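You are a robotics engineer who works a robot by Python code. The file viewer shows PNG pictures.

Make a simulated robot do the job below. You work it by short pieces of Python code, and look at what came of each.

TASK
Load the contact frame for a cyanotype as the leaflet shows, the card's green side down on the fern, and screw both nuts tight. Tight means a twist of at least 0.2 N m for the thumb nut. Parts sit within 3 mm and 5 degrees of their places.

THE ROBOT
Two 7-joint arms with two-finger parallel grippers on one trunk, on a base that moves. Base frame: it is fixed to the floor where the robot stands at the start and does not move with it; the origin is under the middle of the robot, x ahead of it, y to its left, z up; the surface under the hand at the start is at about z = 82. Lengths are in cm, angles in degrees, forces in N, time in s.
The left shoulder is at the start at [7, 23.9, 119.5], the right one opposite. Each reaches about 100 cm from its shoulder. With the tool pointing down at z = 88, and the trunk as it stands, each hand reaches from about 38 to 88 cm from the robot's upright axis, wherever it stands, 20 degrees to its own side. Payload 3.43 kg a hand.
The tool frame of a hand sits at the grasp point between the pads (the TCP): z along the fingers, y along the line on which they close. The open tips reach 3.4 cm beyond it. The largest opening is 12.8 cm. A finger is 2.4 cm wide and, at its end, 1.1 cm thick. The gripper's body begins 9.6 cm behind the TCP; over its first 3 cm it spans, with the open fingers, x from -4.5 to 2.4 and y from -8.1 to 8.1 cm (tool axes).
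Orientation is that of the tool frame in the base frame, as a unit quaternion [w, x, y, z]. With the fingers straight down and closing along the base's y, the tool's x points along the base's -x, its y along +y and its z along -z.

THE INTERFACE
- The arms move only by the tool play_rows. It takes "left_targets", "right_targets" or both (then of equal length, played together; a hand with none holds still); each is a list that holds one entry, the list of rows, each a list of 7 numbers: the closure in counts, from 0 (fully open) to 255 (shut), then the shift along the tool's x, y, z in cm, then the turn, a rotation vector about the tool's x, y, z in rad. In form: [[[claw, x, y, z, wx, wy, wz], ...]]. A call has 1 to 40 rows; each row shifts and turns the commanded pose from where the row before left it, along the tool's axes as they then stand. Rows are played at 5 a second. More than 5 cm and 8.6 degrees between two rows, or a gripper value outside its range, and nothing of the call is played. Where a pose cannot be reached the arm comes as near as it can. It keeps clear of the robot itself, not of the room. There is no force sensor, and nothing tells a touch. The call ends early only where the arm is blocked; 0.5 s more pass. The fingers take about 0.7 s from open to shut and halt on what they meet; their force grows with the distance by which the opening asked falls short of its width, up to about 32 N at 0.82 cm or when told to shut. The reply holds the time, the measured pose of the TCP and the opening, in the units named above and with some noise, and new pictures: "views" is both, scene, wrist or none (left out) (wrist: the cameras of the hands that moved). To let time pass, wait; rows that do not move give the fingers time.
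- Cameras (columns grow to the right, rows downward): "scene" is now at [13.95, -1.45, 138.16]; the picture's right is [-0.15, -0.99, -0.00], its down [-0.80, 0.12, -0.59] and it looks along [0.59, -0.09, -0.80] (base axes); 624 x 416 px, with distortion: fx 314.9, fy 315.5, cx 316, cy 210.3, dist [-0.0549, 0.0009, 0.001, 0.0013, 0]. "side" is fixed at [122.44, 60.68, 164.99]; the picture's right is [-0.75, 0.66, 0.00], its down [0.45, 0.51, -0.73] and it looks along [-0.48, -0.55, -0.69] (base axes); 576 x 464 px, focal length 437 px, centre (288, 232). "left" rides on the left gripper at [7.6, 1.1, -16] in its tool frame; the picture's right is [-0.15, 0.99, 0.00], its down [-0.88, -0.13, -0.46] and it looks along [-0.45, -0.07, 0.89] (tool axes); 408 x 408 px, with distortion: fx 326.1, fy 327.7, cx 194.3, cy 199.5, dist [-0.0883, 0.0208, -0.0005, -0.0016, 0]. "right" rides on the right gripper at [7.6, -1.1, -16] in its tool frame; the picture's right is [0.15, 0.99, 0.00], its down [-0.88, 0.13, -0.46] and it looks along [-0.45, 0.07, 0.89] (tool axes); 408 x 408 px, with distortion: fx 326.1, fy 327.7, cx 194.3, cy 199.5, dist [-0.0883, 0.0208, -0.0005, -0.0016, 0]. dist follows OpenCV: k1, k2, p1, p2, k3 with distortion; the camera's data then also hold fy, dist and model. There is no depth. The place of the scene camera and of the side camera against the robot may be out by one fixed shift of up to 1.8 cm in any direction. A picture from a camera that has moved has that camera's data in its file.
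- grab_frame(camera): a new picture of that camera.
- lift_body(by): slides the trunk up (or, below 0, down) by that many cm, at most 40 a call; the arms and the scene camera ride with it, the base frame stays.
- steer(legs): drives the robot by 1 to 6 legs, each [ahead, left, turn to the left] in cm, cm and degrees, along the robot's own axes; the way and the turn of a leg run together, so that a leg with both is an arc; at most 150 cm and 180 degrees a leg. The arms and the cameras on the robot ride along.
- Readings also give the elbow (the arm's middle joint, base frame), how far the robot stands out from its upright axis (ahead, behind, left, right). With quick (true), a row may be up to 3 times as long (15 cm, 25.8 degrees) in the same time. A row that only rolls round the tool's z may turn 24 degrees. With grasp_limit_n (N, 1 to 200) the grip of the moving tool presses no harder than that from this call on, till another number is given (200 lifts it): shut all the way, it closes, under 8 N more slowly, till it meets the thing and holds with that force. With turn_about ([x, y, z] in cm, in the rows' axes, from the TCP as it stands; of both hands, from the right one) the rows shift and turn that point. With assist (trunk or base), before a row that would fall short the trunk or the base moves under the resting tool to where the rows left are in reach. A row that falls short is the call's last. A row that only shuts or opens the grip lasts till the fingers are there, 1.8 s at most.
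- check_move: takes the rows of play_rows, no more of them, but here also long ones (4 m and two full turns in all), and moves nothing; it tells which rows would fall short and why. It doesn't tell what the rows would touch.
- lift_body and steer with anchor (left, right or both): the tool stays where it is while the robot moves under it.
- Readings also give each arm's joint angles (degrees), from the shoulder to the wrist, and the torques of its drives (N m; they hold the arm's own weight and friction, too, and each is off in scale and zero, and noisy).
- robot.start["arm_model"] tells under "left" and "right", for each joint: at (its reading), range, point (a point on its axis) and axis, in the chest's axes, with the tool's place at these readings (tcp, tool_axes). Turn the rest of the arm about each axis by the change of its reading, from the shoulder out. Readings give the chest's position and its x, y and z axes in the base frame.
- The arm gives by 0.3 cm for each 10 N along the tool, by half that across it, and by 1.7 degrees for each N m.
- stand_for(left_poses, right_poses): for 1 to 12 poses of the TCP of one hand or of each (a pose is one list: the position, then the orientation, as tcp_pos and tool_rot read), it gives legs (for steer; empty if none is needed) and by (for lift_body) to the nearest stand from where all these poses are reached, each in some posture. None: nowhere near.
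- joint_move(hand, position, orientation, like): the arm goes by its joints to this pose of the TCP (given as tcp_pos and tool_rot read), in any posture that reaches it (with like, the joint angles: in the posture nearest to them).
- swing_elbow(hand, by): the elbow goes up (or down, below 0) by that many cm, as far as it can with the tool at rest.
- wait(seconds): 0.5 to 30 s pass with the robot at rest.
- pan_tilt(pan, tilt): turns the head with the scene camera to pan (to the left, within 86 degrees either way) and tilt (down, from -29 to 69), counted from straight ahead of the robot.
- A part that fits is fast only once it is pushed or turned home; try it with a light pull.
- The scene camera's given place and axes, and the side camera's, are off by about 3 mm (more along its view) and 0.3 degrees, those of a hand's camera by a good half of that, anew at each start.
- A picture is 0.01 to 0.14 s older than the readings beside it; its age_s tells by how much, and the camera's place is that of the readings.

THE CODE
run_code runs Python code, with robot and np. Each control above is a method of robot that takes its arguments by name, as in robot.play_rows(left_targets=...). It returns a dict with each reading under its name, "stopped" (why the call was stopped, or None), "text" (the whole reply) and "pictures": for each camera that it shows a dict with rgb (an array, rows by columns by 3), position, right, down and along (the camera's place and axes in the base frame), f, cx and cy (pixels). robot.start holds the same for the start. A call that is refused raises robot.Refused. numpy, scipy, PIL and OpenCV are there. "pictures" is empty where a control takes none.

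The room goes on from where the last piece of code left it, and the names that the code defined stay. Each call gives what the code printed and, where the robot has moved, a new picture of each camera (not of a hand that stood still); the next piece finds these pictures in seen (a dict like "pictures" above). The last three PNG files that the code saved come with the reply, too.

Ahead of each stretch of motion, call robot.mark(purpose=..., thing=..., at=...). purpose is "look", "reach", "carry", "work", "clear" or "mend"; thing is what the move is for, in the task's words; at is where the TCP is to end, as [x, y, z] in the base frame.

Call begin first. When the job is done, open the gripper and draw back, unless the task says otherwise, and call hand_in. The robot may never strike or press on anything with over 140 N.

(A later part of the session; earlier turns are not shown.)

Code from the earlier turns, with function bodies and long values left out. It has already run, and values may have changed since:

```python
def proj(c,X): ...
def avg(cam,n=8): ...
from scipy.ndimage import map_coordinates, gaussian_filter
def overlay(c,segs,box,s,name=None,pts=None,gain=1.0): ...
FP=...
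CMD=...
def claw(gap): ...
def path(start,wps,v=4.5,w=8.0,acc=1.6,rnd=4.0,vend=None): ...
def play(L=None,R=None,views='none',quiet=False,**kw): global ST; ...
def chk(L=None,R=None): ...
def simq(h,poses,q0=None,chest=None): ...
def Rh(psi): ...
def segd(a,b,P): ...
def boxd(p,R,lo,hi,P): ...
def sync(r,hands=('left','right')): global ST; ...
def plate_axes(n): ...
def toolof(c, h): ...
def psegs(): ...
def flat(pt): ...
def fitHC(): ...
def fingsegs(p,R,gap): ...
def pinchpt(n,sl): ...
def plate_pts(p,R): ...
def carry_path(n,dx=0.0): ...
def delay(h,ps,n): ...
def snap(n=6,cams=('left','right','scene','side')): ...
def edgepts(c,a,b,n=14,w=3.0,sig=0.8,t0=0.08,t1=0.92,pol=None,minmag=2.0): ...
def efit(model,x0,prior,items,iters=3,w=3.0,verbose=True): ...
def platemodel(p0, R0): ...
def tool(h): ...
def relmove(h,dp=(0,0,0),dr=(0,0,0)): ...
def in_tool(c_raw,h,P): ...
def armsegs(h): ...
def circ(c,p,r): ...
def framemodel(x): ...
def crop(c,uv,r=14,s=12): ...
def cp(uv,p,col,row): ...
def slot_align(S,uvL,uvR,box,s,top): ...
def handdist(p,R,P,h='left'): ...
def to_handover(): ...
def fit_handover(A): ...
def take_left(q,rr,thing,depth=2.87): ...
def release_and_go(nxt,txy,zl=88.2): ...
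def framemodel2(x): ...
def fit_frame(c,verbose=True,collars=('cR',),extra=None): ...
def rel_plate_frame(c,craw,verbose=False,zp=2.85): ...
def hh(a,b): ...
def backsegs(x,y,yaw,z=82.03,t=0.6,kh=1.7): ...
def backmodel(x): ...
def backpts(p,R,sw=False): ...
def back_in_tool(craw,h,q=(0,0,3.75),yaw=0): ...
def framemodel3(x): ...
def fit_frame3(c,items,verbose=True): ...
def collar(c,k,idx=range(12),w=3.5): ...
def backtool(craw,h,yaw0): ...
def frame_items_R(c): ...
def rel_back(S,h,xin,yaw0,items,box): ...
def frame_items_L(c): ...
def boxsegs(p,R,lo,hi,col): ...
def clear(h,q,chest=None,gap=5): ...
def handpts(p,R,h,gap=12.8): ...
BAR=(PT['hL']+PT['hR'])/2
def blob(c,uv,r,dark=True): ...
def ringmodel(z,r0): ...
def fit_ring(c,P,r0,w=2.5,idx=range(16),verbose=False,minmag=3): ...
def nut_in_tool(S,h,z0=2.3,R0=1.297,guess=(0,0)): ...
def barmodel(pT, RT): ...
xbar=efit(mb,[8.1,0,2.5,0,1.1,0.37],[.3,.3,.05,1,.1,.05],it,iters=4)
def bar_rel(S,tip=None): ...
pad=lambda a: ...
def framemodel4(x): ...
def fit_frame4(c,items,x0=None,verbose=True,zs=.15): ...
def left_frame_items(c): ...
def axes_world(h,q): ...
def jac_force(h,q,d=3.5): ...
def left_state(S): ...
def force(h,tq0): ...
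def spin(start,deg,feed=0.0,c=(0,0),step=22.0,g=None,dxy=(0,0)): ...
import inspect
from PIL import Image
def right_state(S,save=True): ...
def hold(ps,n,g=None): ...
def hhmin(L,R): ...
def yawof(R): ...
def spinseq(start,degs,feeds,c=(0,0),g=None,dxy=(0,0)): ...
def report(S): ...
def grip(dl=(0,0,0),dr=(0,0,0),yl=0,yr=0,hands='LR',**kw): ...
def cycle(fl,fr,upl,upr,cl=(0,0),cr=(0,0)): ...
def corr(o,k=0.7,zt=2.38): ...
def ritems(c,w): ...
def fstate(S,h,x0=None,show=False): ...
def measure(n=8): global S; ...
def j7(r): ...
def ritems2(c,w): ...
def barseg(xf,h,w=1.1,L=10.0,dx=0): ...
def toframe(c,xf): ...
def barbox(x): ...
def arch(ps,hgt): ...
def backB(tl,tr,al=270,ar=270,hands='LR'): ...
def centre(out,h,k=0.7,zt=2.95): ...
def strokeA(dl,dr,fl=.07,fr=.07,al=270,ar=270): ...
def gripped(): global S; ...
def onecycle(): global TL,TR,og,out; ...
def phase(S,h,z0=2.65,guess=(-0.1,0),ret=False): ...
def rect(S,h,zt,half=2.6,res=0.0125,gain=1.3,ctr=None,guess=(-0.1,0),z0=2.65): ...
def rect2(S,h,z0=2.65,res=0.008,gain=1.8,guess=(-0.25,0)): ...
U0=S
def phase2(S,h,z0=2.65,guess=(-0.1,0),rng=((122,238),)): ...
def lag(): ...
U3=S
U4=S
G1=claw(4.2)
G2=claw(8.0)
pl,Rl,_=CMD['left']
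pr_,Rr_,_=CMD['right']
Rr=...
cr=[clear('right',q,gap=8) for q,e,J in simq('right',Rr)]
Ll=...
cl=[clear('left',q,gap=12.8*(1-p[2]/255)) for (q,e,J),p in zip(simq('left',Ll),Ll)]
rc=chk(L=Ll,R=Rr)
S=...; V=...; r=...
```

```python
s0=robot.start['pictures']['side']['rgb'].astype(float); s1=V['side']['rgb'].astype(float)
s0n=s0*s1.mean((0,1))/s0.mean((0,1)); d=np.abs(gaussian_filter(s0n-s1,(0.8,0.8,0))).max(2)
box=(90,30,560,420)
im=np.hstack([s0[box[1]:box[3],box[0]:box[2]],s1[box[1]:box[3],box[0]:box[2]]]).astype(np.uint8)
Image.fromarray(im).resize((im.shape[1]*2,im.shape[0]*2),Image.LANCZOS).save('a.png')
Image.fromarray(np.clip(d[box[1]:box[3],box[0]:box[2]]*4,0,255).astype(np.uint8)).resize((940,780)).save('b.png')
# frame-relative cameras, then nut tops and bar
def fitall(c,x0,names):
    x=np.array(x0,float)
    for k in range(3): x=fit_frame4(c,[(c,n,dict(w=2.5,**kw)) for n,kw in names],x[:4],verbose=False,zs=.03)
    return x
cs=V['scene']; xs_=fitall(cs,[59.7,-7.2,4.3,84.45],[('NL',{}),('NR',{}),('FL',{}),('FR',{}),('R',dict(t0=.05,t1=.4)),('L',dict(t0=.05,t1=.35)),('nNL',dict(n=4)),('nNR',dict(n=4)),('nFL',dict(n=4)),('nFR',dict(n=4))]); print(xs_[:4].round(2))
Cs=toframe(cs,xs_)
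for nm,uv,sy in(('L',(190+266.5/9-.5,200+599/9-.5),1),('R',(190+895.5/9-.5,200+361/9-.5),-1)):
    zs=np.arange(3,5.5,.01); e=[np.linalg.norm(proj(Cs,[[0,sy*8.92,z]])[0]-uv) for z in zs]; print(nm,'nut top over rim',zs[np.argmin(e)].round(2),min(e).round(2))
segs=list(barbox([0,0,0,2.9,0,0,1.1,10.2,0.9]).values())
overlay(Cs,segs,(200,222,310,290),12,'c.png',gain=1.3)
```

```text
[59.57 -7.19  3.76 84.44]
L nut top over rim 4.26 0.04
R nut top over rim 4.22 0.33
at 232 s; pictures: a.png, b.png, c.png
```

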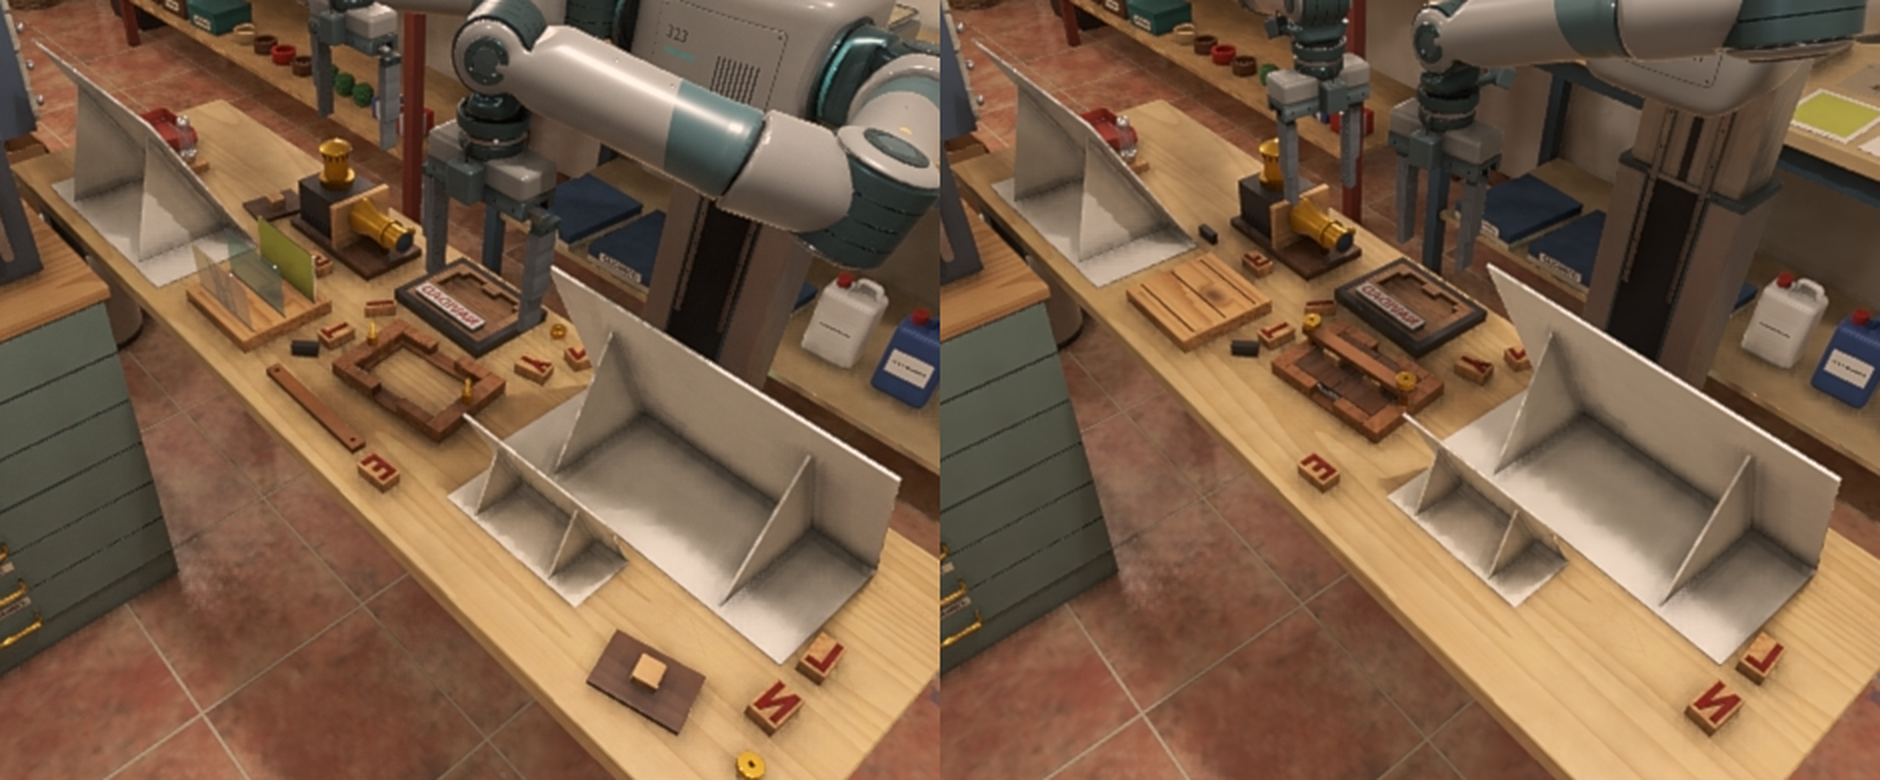

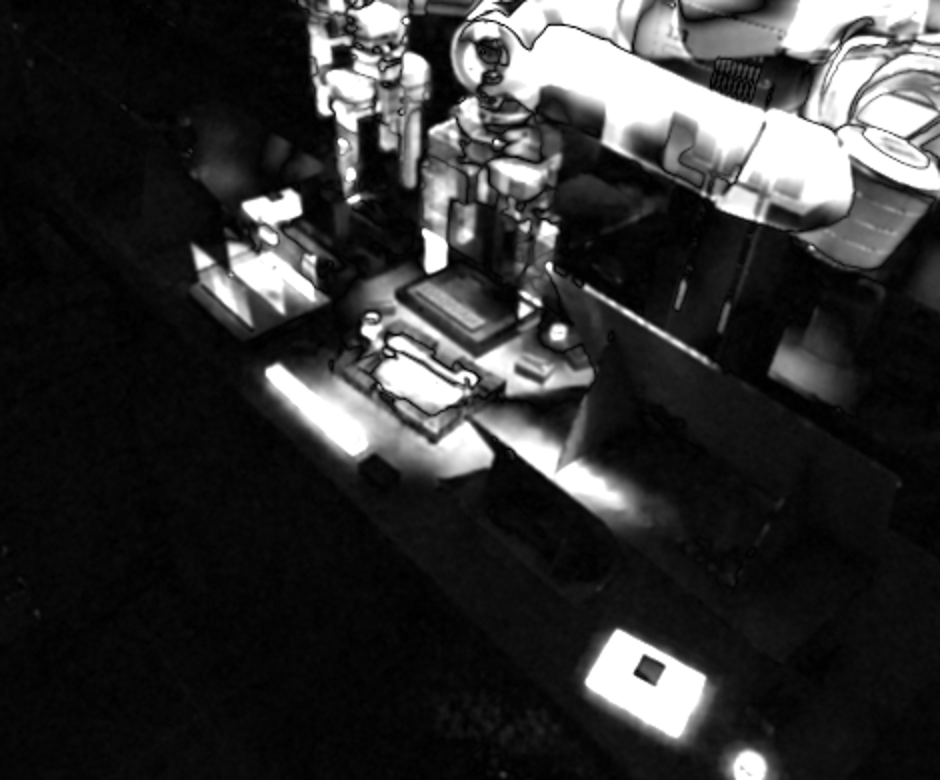

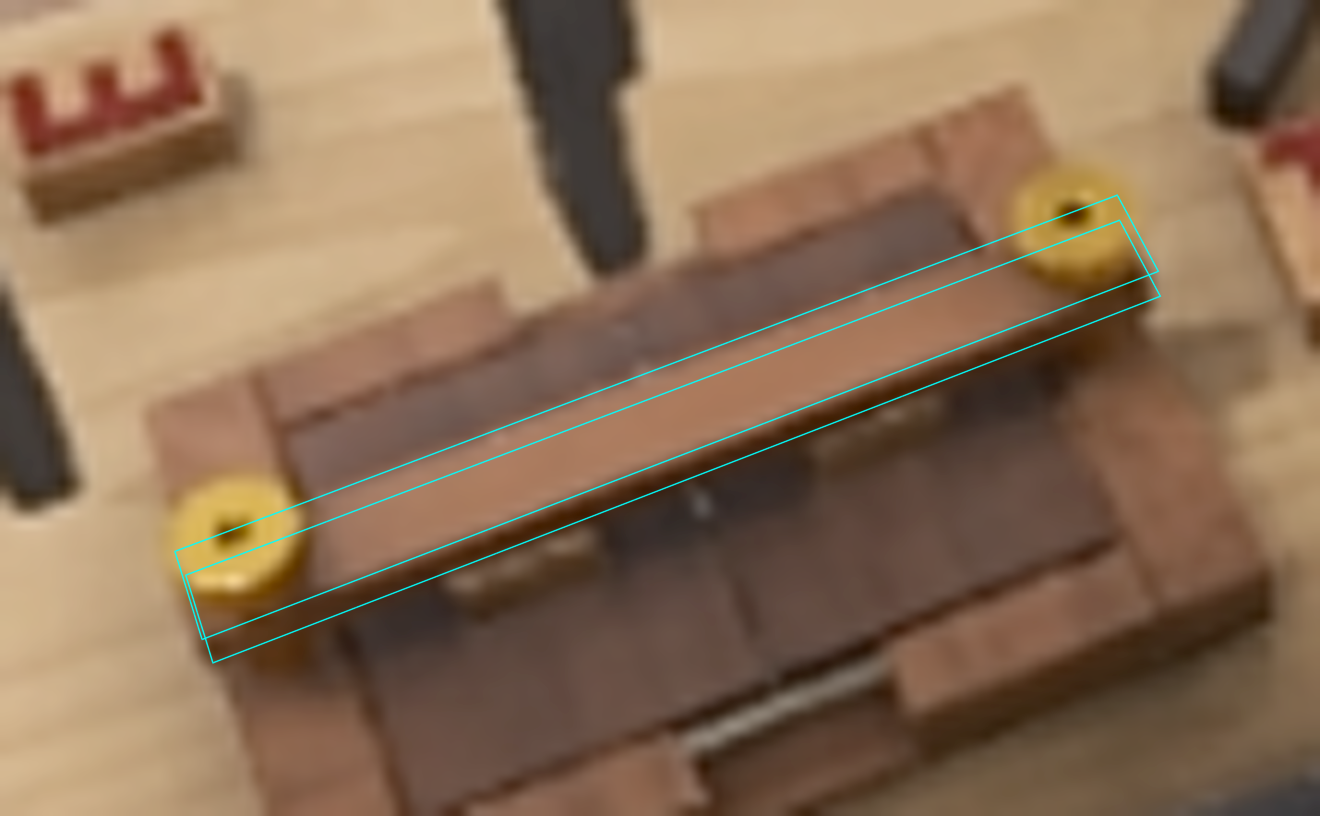

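```python
print('FP',FP); print('BAR',BAR,'xbar',np.round(xbar,2))
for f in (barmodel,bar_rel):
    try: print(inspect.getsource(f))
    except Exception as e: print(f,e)
def short(v):
    if isinstance(v,dict) and all(isinstance(x,(int,float,np.floating)) for x in v.values()) and 0<len(v)<14: return {k:round(float(x),2) for k,x in v.items()}
    if isinstance(v,np.ndarray) and v.ndim==1 and 4<=v.size<=12 and v.dtype.kind=='f': return v.round(2).tolist()
for k,v in list(globals().items()):
    if not k.startswith('_'):
        s=short(v)
        if s is not None: print(k,s)
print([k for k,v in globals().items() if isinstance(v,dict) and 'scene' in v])
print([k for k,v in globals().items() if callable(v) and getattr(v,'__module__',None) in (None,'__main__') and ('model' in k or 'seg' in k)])
```

```text
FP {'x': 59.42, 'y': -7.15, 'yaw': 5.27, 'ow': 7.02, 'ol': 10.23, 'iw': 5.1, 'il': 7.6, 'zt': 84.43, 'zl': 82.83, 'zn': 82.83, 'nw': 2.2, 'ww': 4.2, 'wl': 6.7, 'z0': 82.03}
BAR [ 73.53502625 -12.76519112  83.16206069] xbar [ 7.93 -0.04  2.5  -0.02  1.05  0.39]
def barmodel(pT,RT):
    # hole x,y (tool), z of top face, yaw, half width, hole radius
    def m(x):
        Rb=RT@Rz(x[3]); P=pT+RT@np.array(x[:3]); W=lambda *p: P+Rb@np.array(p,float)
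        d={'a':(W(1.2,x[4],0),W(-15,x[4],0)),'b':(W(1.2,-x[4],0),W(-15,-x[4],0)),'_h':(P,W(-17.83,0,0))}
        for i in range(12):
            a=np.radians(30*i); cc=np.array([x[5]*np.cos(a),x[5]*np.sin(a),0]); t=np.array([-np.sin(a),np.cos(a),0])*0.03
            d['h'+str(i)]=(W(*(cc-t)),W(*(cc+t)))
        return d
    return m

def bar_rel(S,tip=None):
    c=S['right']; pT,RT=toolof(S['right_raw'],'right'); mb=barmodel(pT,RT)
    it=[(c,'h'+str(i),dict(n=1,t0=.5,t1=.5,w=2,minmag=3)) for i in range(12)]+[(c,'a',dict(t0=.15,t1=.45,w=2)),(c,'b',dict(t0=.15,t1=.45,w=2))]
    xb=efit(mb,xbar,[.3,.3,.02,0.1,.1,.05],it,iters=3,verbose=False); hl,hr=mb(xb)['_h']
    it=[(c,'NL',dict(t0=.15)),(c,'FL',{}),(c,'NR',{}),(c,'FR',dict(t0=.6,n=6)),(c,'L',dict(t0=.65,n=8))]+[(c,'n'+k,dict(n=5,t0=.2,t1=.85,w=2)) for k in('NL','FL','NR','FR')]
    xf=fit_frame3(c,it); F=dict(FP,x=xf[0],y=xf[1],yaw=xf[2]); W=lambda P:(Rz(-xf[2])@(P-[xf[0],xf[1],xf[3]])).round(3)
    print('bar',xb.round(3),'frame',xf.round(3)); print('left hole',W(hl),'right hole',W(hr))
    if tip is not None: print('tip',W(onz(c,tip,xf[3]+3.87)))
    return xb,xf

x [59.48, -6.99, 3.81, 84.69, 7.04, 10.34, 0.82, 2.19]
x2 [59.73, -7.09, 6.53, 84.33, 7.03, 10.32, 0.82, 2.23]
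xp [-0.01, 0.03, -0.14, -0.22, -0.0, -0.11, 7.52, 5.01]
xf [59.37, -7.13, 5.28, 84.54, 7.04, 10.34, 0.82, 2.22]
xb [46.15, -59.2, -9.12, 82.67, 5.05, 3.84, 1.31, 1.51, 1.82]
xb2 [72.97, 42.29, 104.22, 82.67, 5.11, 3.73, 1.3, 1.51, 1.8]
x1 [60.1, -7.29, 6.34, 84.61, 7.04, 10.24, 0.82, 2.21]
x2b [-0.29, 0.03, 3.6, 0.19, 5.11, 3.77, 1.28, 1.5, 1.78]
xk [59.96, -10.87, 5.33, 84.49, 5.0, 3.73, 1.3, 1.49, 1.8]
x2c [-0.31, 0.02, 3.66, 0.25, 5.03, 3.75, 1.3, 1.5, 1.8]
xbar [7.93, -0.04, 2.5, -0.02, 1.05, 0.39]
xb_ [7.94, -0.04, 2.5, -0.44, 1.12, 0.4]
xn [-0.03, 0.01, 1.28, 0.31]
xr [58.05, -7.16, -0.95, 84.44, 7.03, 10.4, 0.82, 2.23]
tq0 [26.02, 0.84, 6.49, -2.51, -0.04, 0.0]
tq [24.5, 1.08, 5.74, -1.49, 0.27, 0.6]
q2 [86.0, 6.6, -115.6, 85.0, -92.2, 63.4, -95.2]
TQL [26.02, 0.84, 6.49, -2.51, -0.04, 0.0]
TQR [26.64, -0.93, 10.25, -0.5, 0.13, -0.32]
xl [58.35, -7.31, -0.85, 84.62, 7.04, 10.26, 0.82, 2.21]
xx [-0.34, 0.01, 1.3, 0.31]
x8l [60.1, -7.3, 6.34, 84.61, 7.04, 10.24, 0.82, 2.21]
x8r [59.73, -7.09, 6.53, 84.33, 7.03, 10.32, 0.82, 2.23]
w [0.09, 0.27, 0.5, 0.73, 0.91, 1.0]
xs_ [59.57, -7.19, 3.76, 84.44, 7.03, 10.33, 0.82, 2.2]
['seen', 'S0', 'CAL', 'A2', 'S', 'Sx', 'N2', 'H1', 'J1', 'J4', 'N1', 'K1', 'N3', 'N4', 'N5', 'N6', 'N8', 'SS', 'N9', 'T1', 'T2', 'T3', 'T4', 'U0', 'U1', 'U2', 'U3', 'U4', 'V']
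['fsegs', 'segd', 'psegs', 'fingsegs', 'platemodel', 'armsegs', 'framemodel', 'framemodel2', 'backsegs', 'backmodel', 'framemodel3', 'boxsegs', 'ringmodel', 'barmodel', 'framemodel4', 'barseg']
at 232 s; pictures: none, as the robot has not moved
```

```python
c=avg('scene',16)
overlay(c,[],(0,235,215,416),7,'a.png',gain=1.4)
overlay(Cs,[],(232,255,300,305),18,'b.png',gain=1.6)
# heights in the near notch (frame coords, over the rim)
col=[]
for z in np.arange(0.3,-1.9,-0.1):
    uv=proj(Cs,[[-5.05,y,z] for y in np.linspace(-1.2,1.2,9)]); col.append((round(z,1),np.round([map_coordinates(Cs['rgb'][...,k].astype(float),[uv[:,1],uv[:,0]],order=1).mean() for k in range(3)]).astype(int).tolist()))
print(col)
```

```text
[(np.float64(0.3), [59, 42, 34]), (np.float64(0.2), [54, 37, 29]), (np.float64(0.1), [48, 32, 24]), (np.float64(-0.0), [42, 27, 19]), (np.float64(-0.1), [39, 25, 16]), (np.float64(-0.2), [38, 23, 15]), (np.float64(-0.3), [40, 26, 17]), (np.float64(-0.4), [44, 31, 21]), (np.float64(-0.5), [51, 38, 28]), (np.float64(-0.6), [62, 49, 38]), (np.float64(-0.7), [73, 60, 49]), (np.float64(-0.8), [83, 71, 59]), (np.float64(-0.9), [93, 80, 68]), (np.float64(-1.0), [99, 87, 74]), (np.float64(-1.1), [98, 86, 74]), (np.float64(-1.2), [96, 83, 71]), (np.float64(-1.3), [89, 76, 63]), (np.float64(-1.4), [80, 66, 54]), (np.float64(-1.5), [71, 57, 45]), (np.float64(-1.6), [62, 48, 36]), (np.float64(-1.7), [55, 40, 28]), (np.float64(-1.8), [50, 35, 23])]
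at 232 s; pictures: a.png, b.png
```

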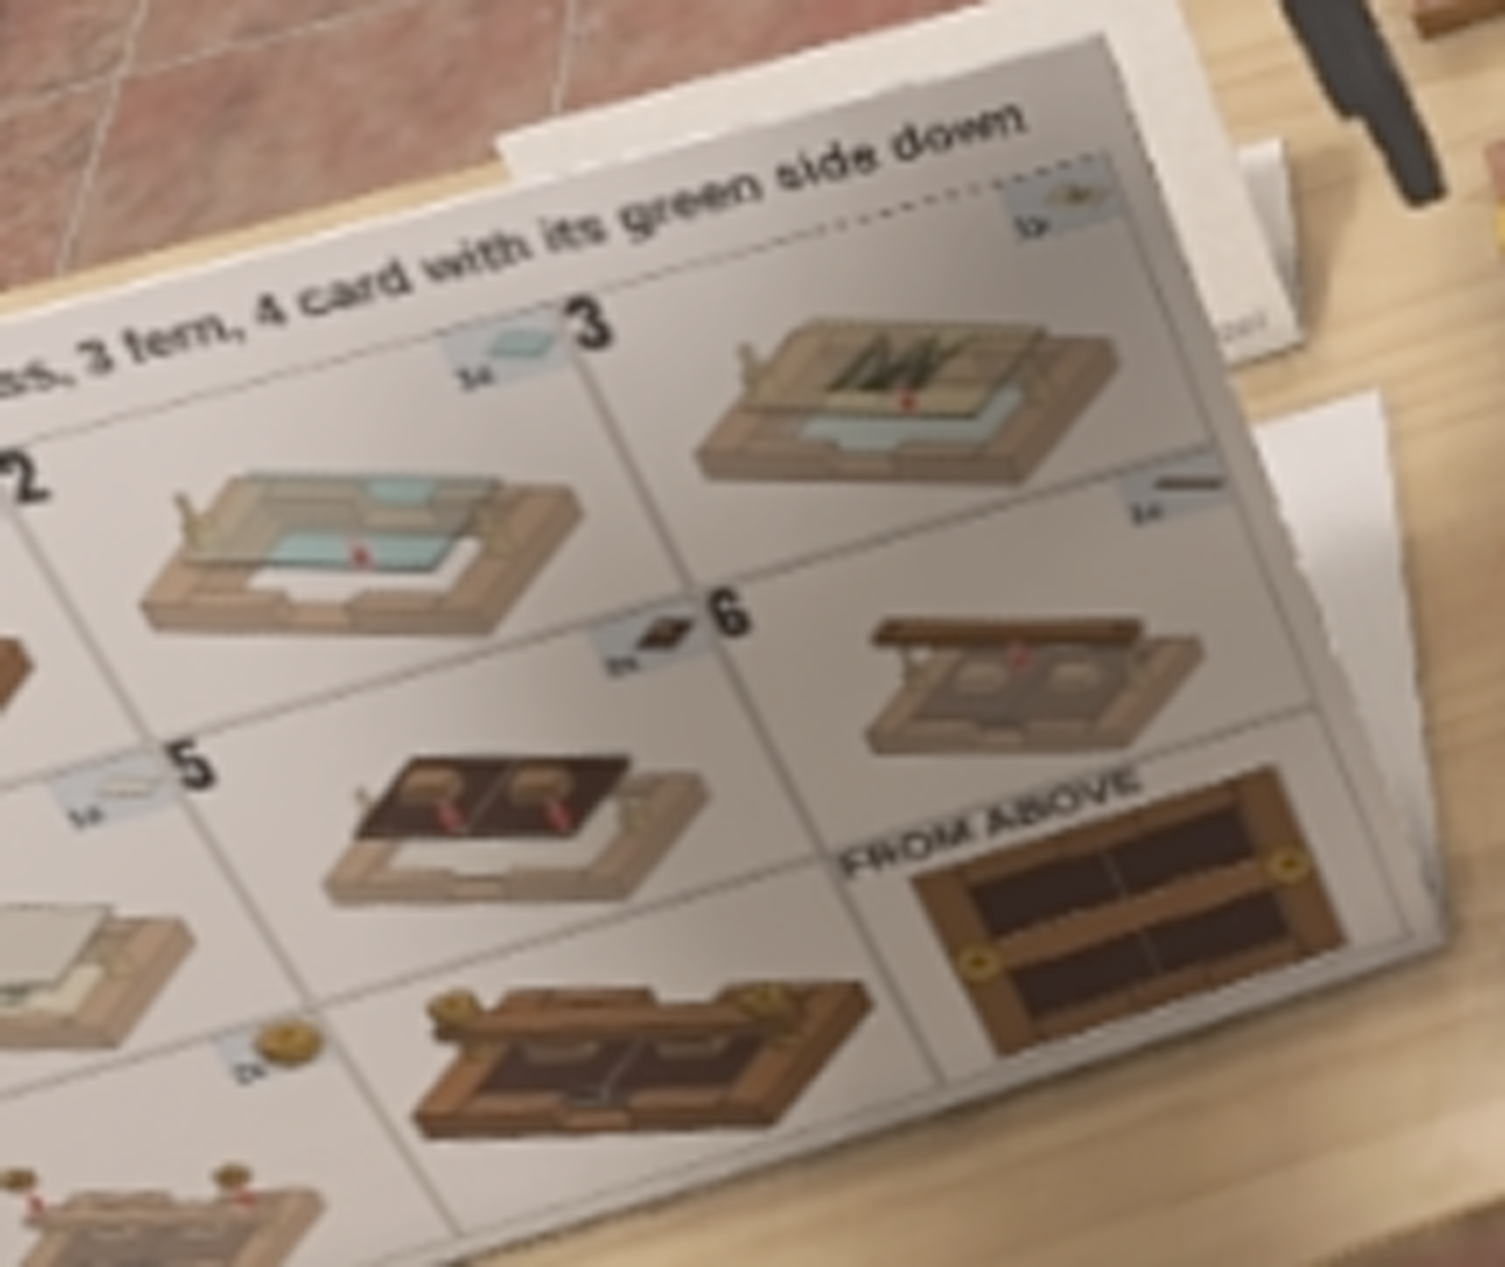

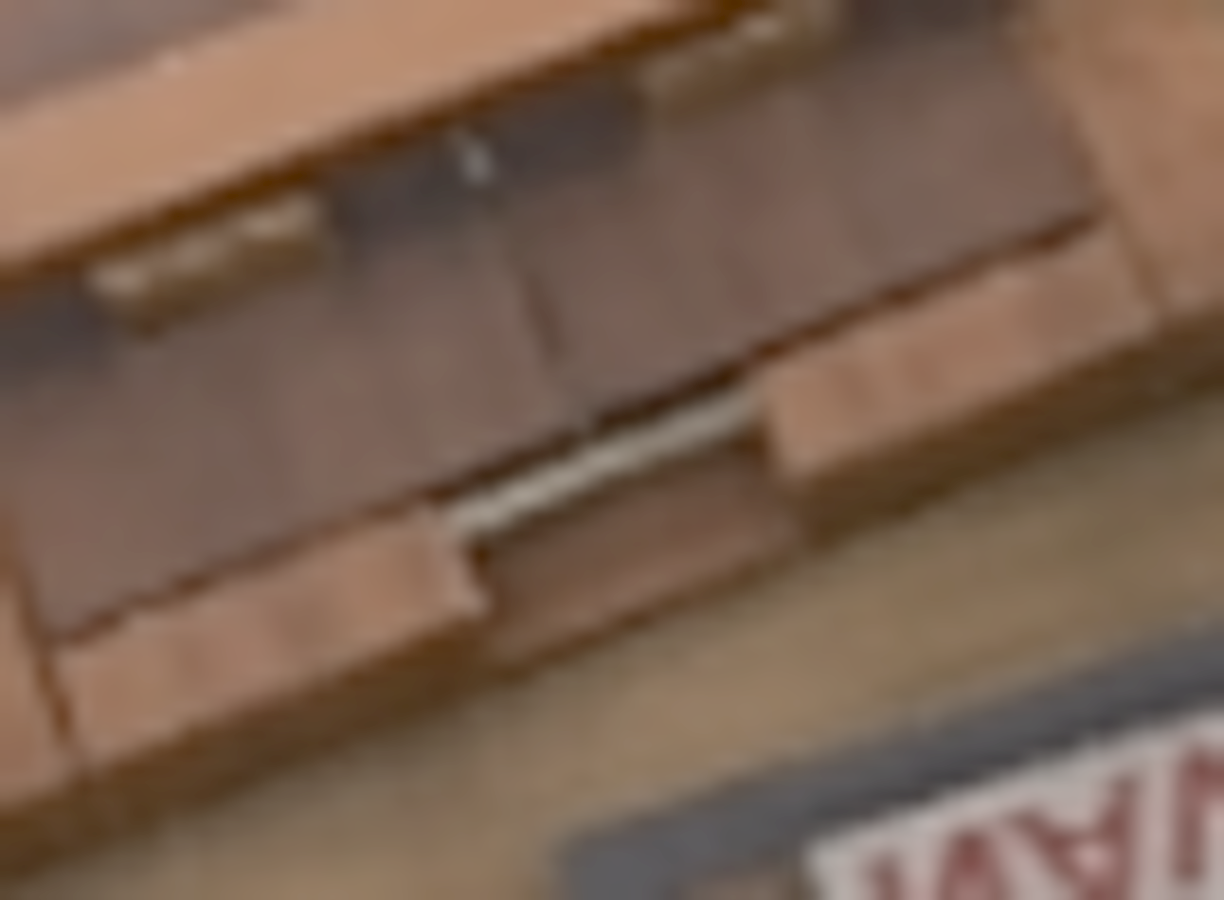

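Request:
hand_in()

```text
Handed in.
```

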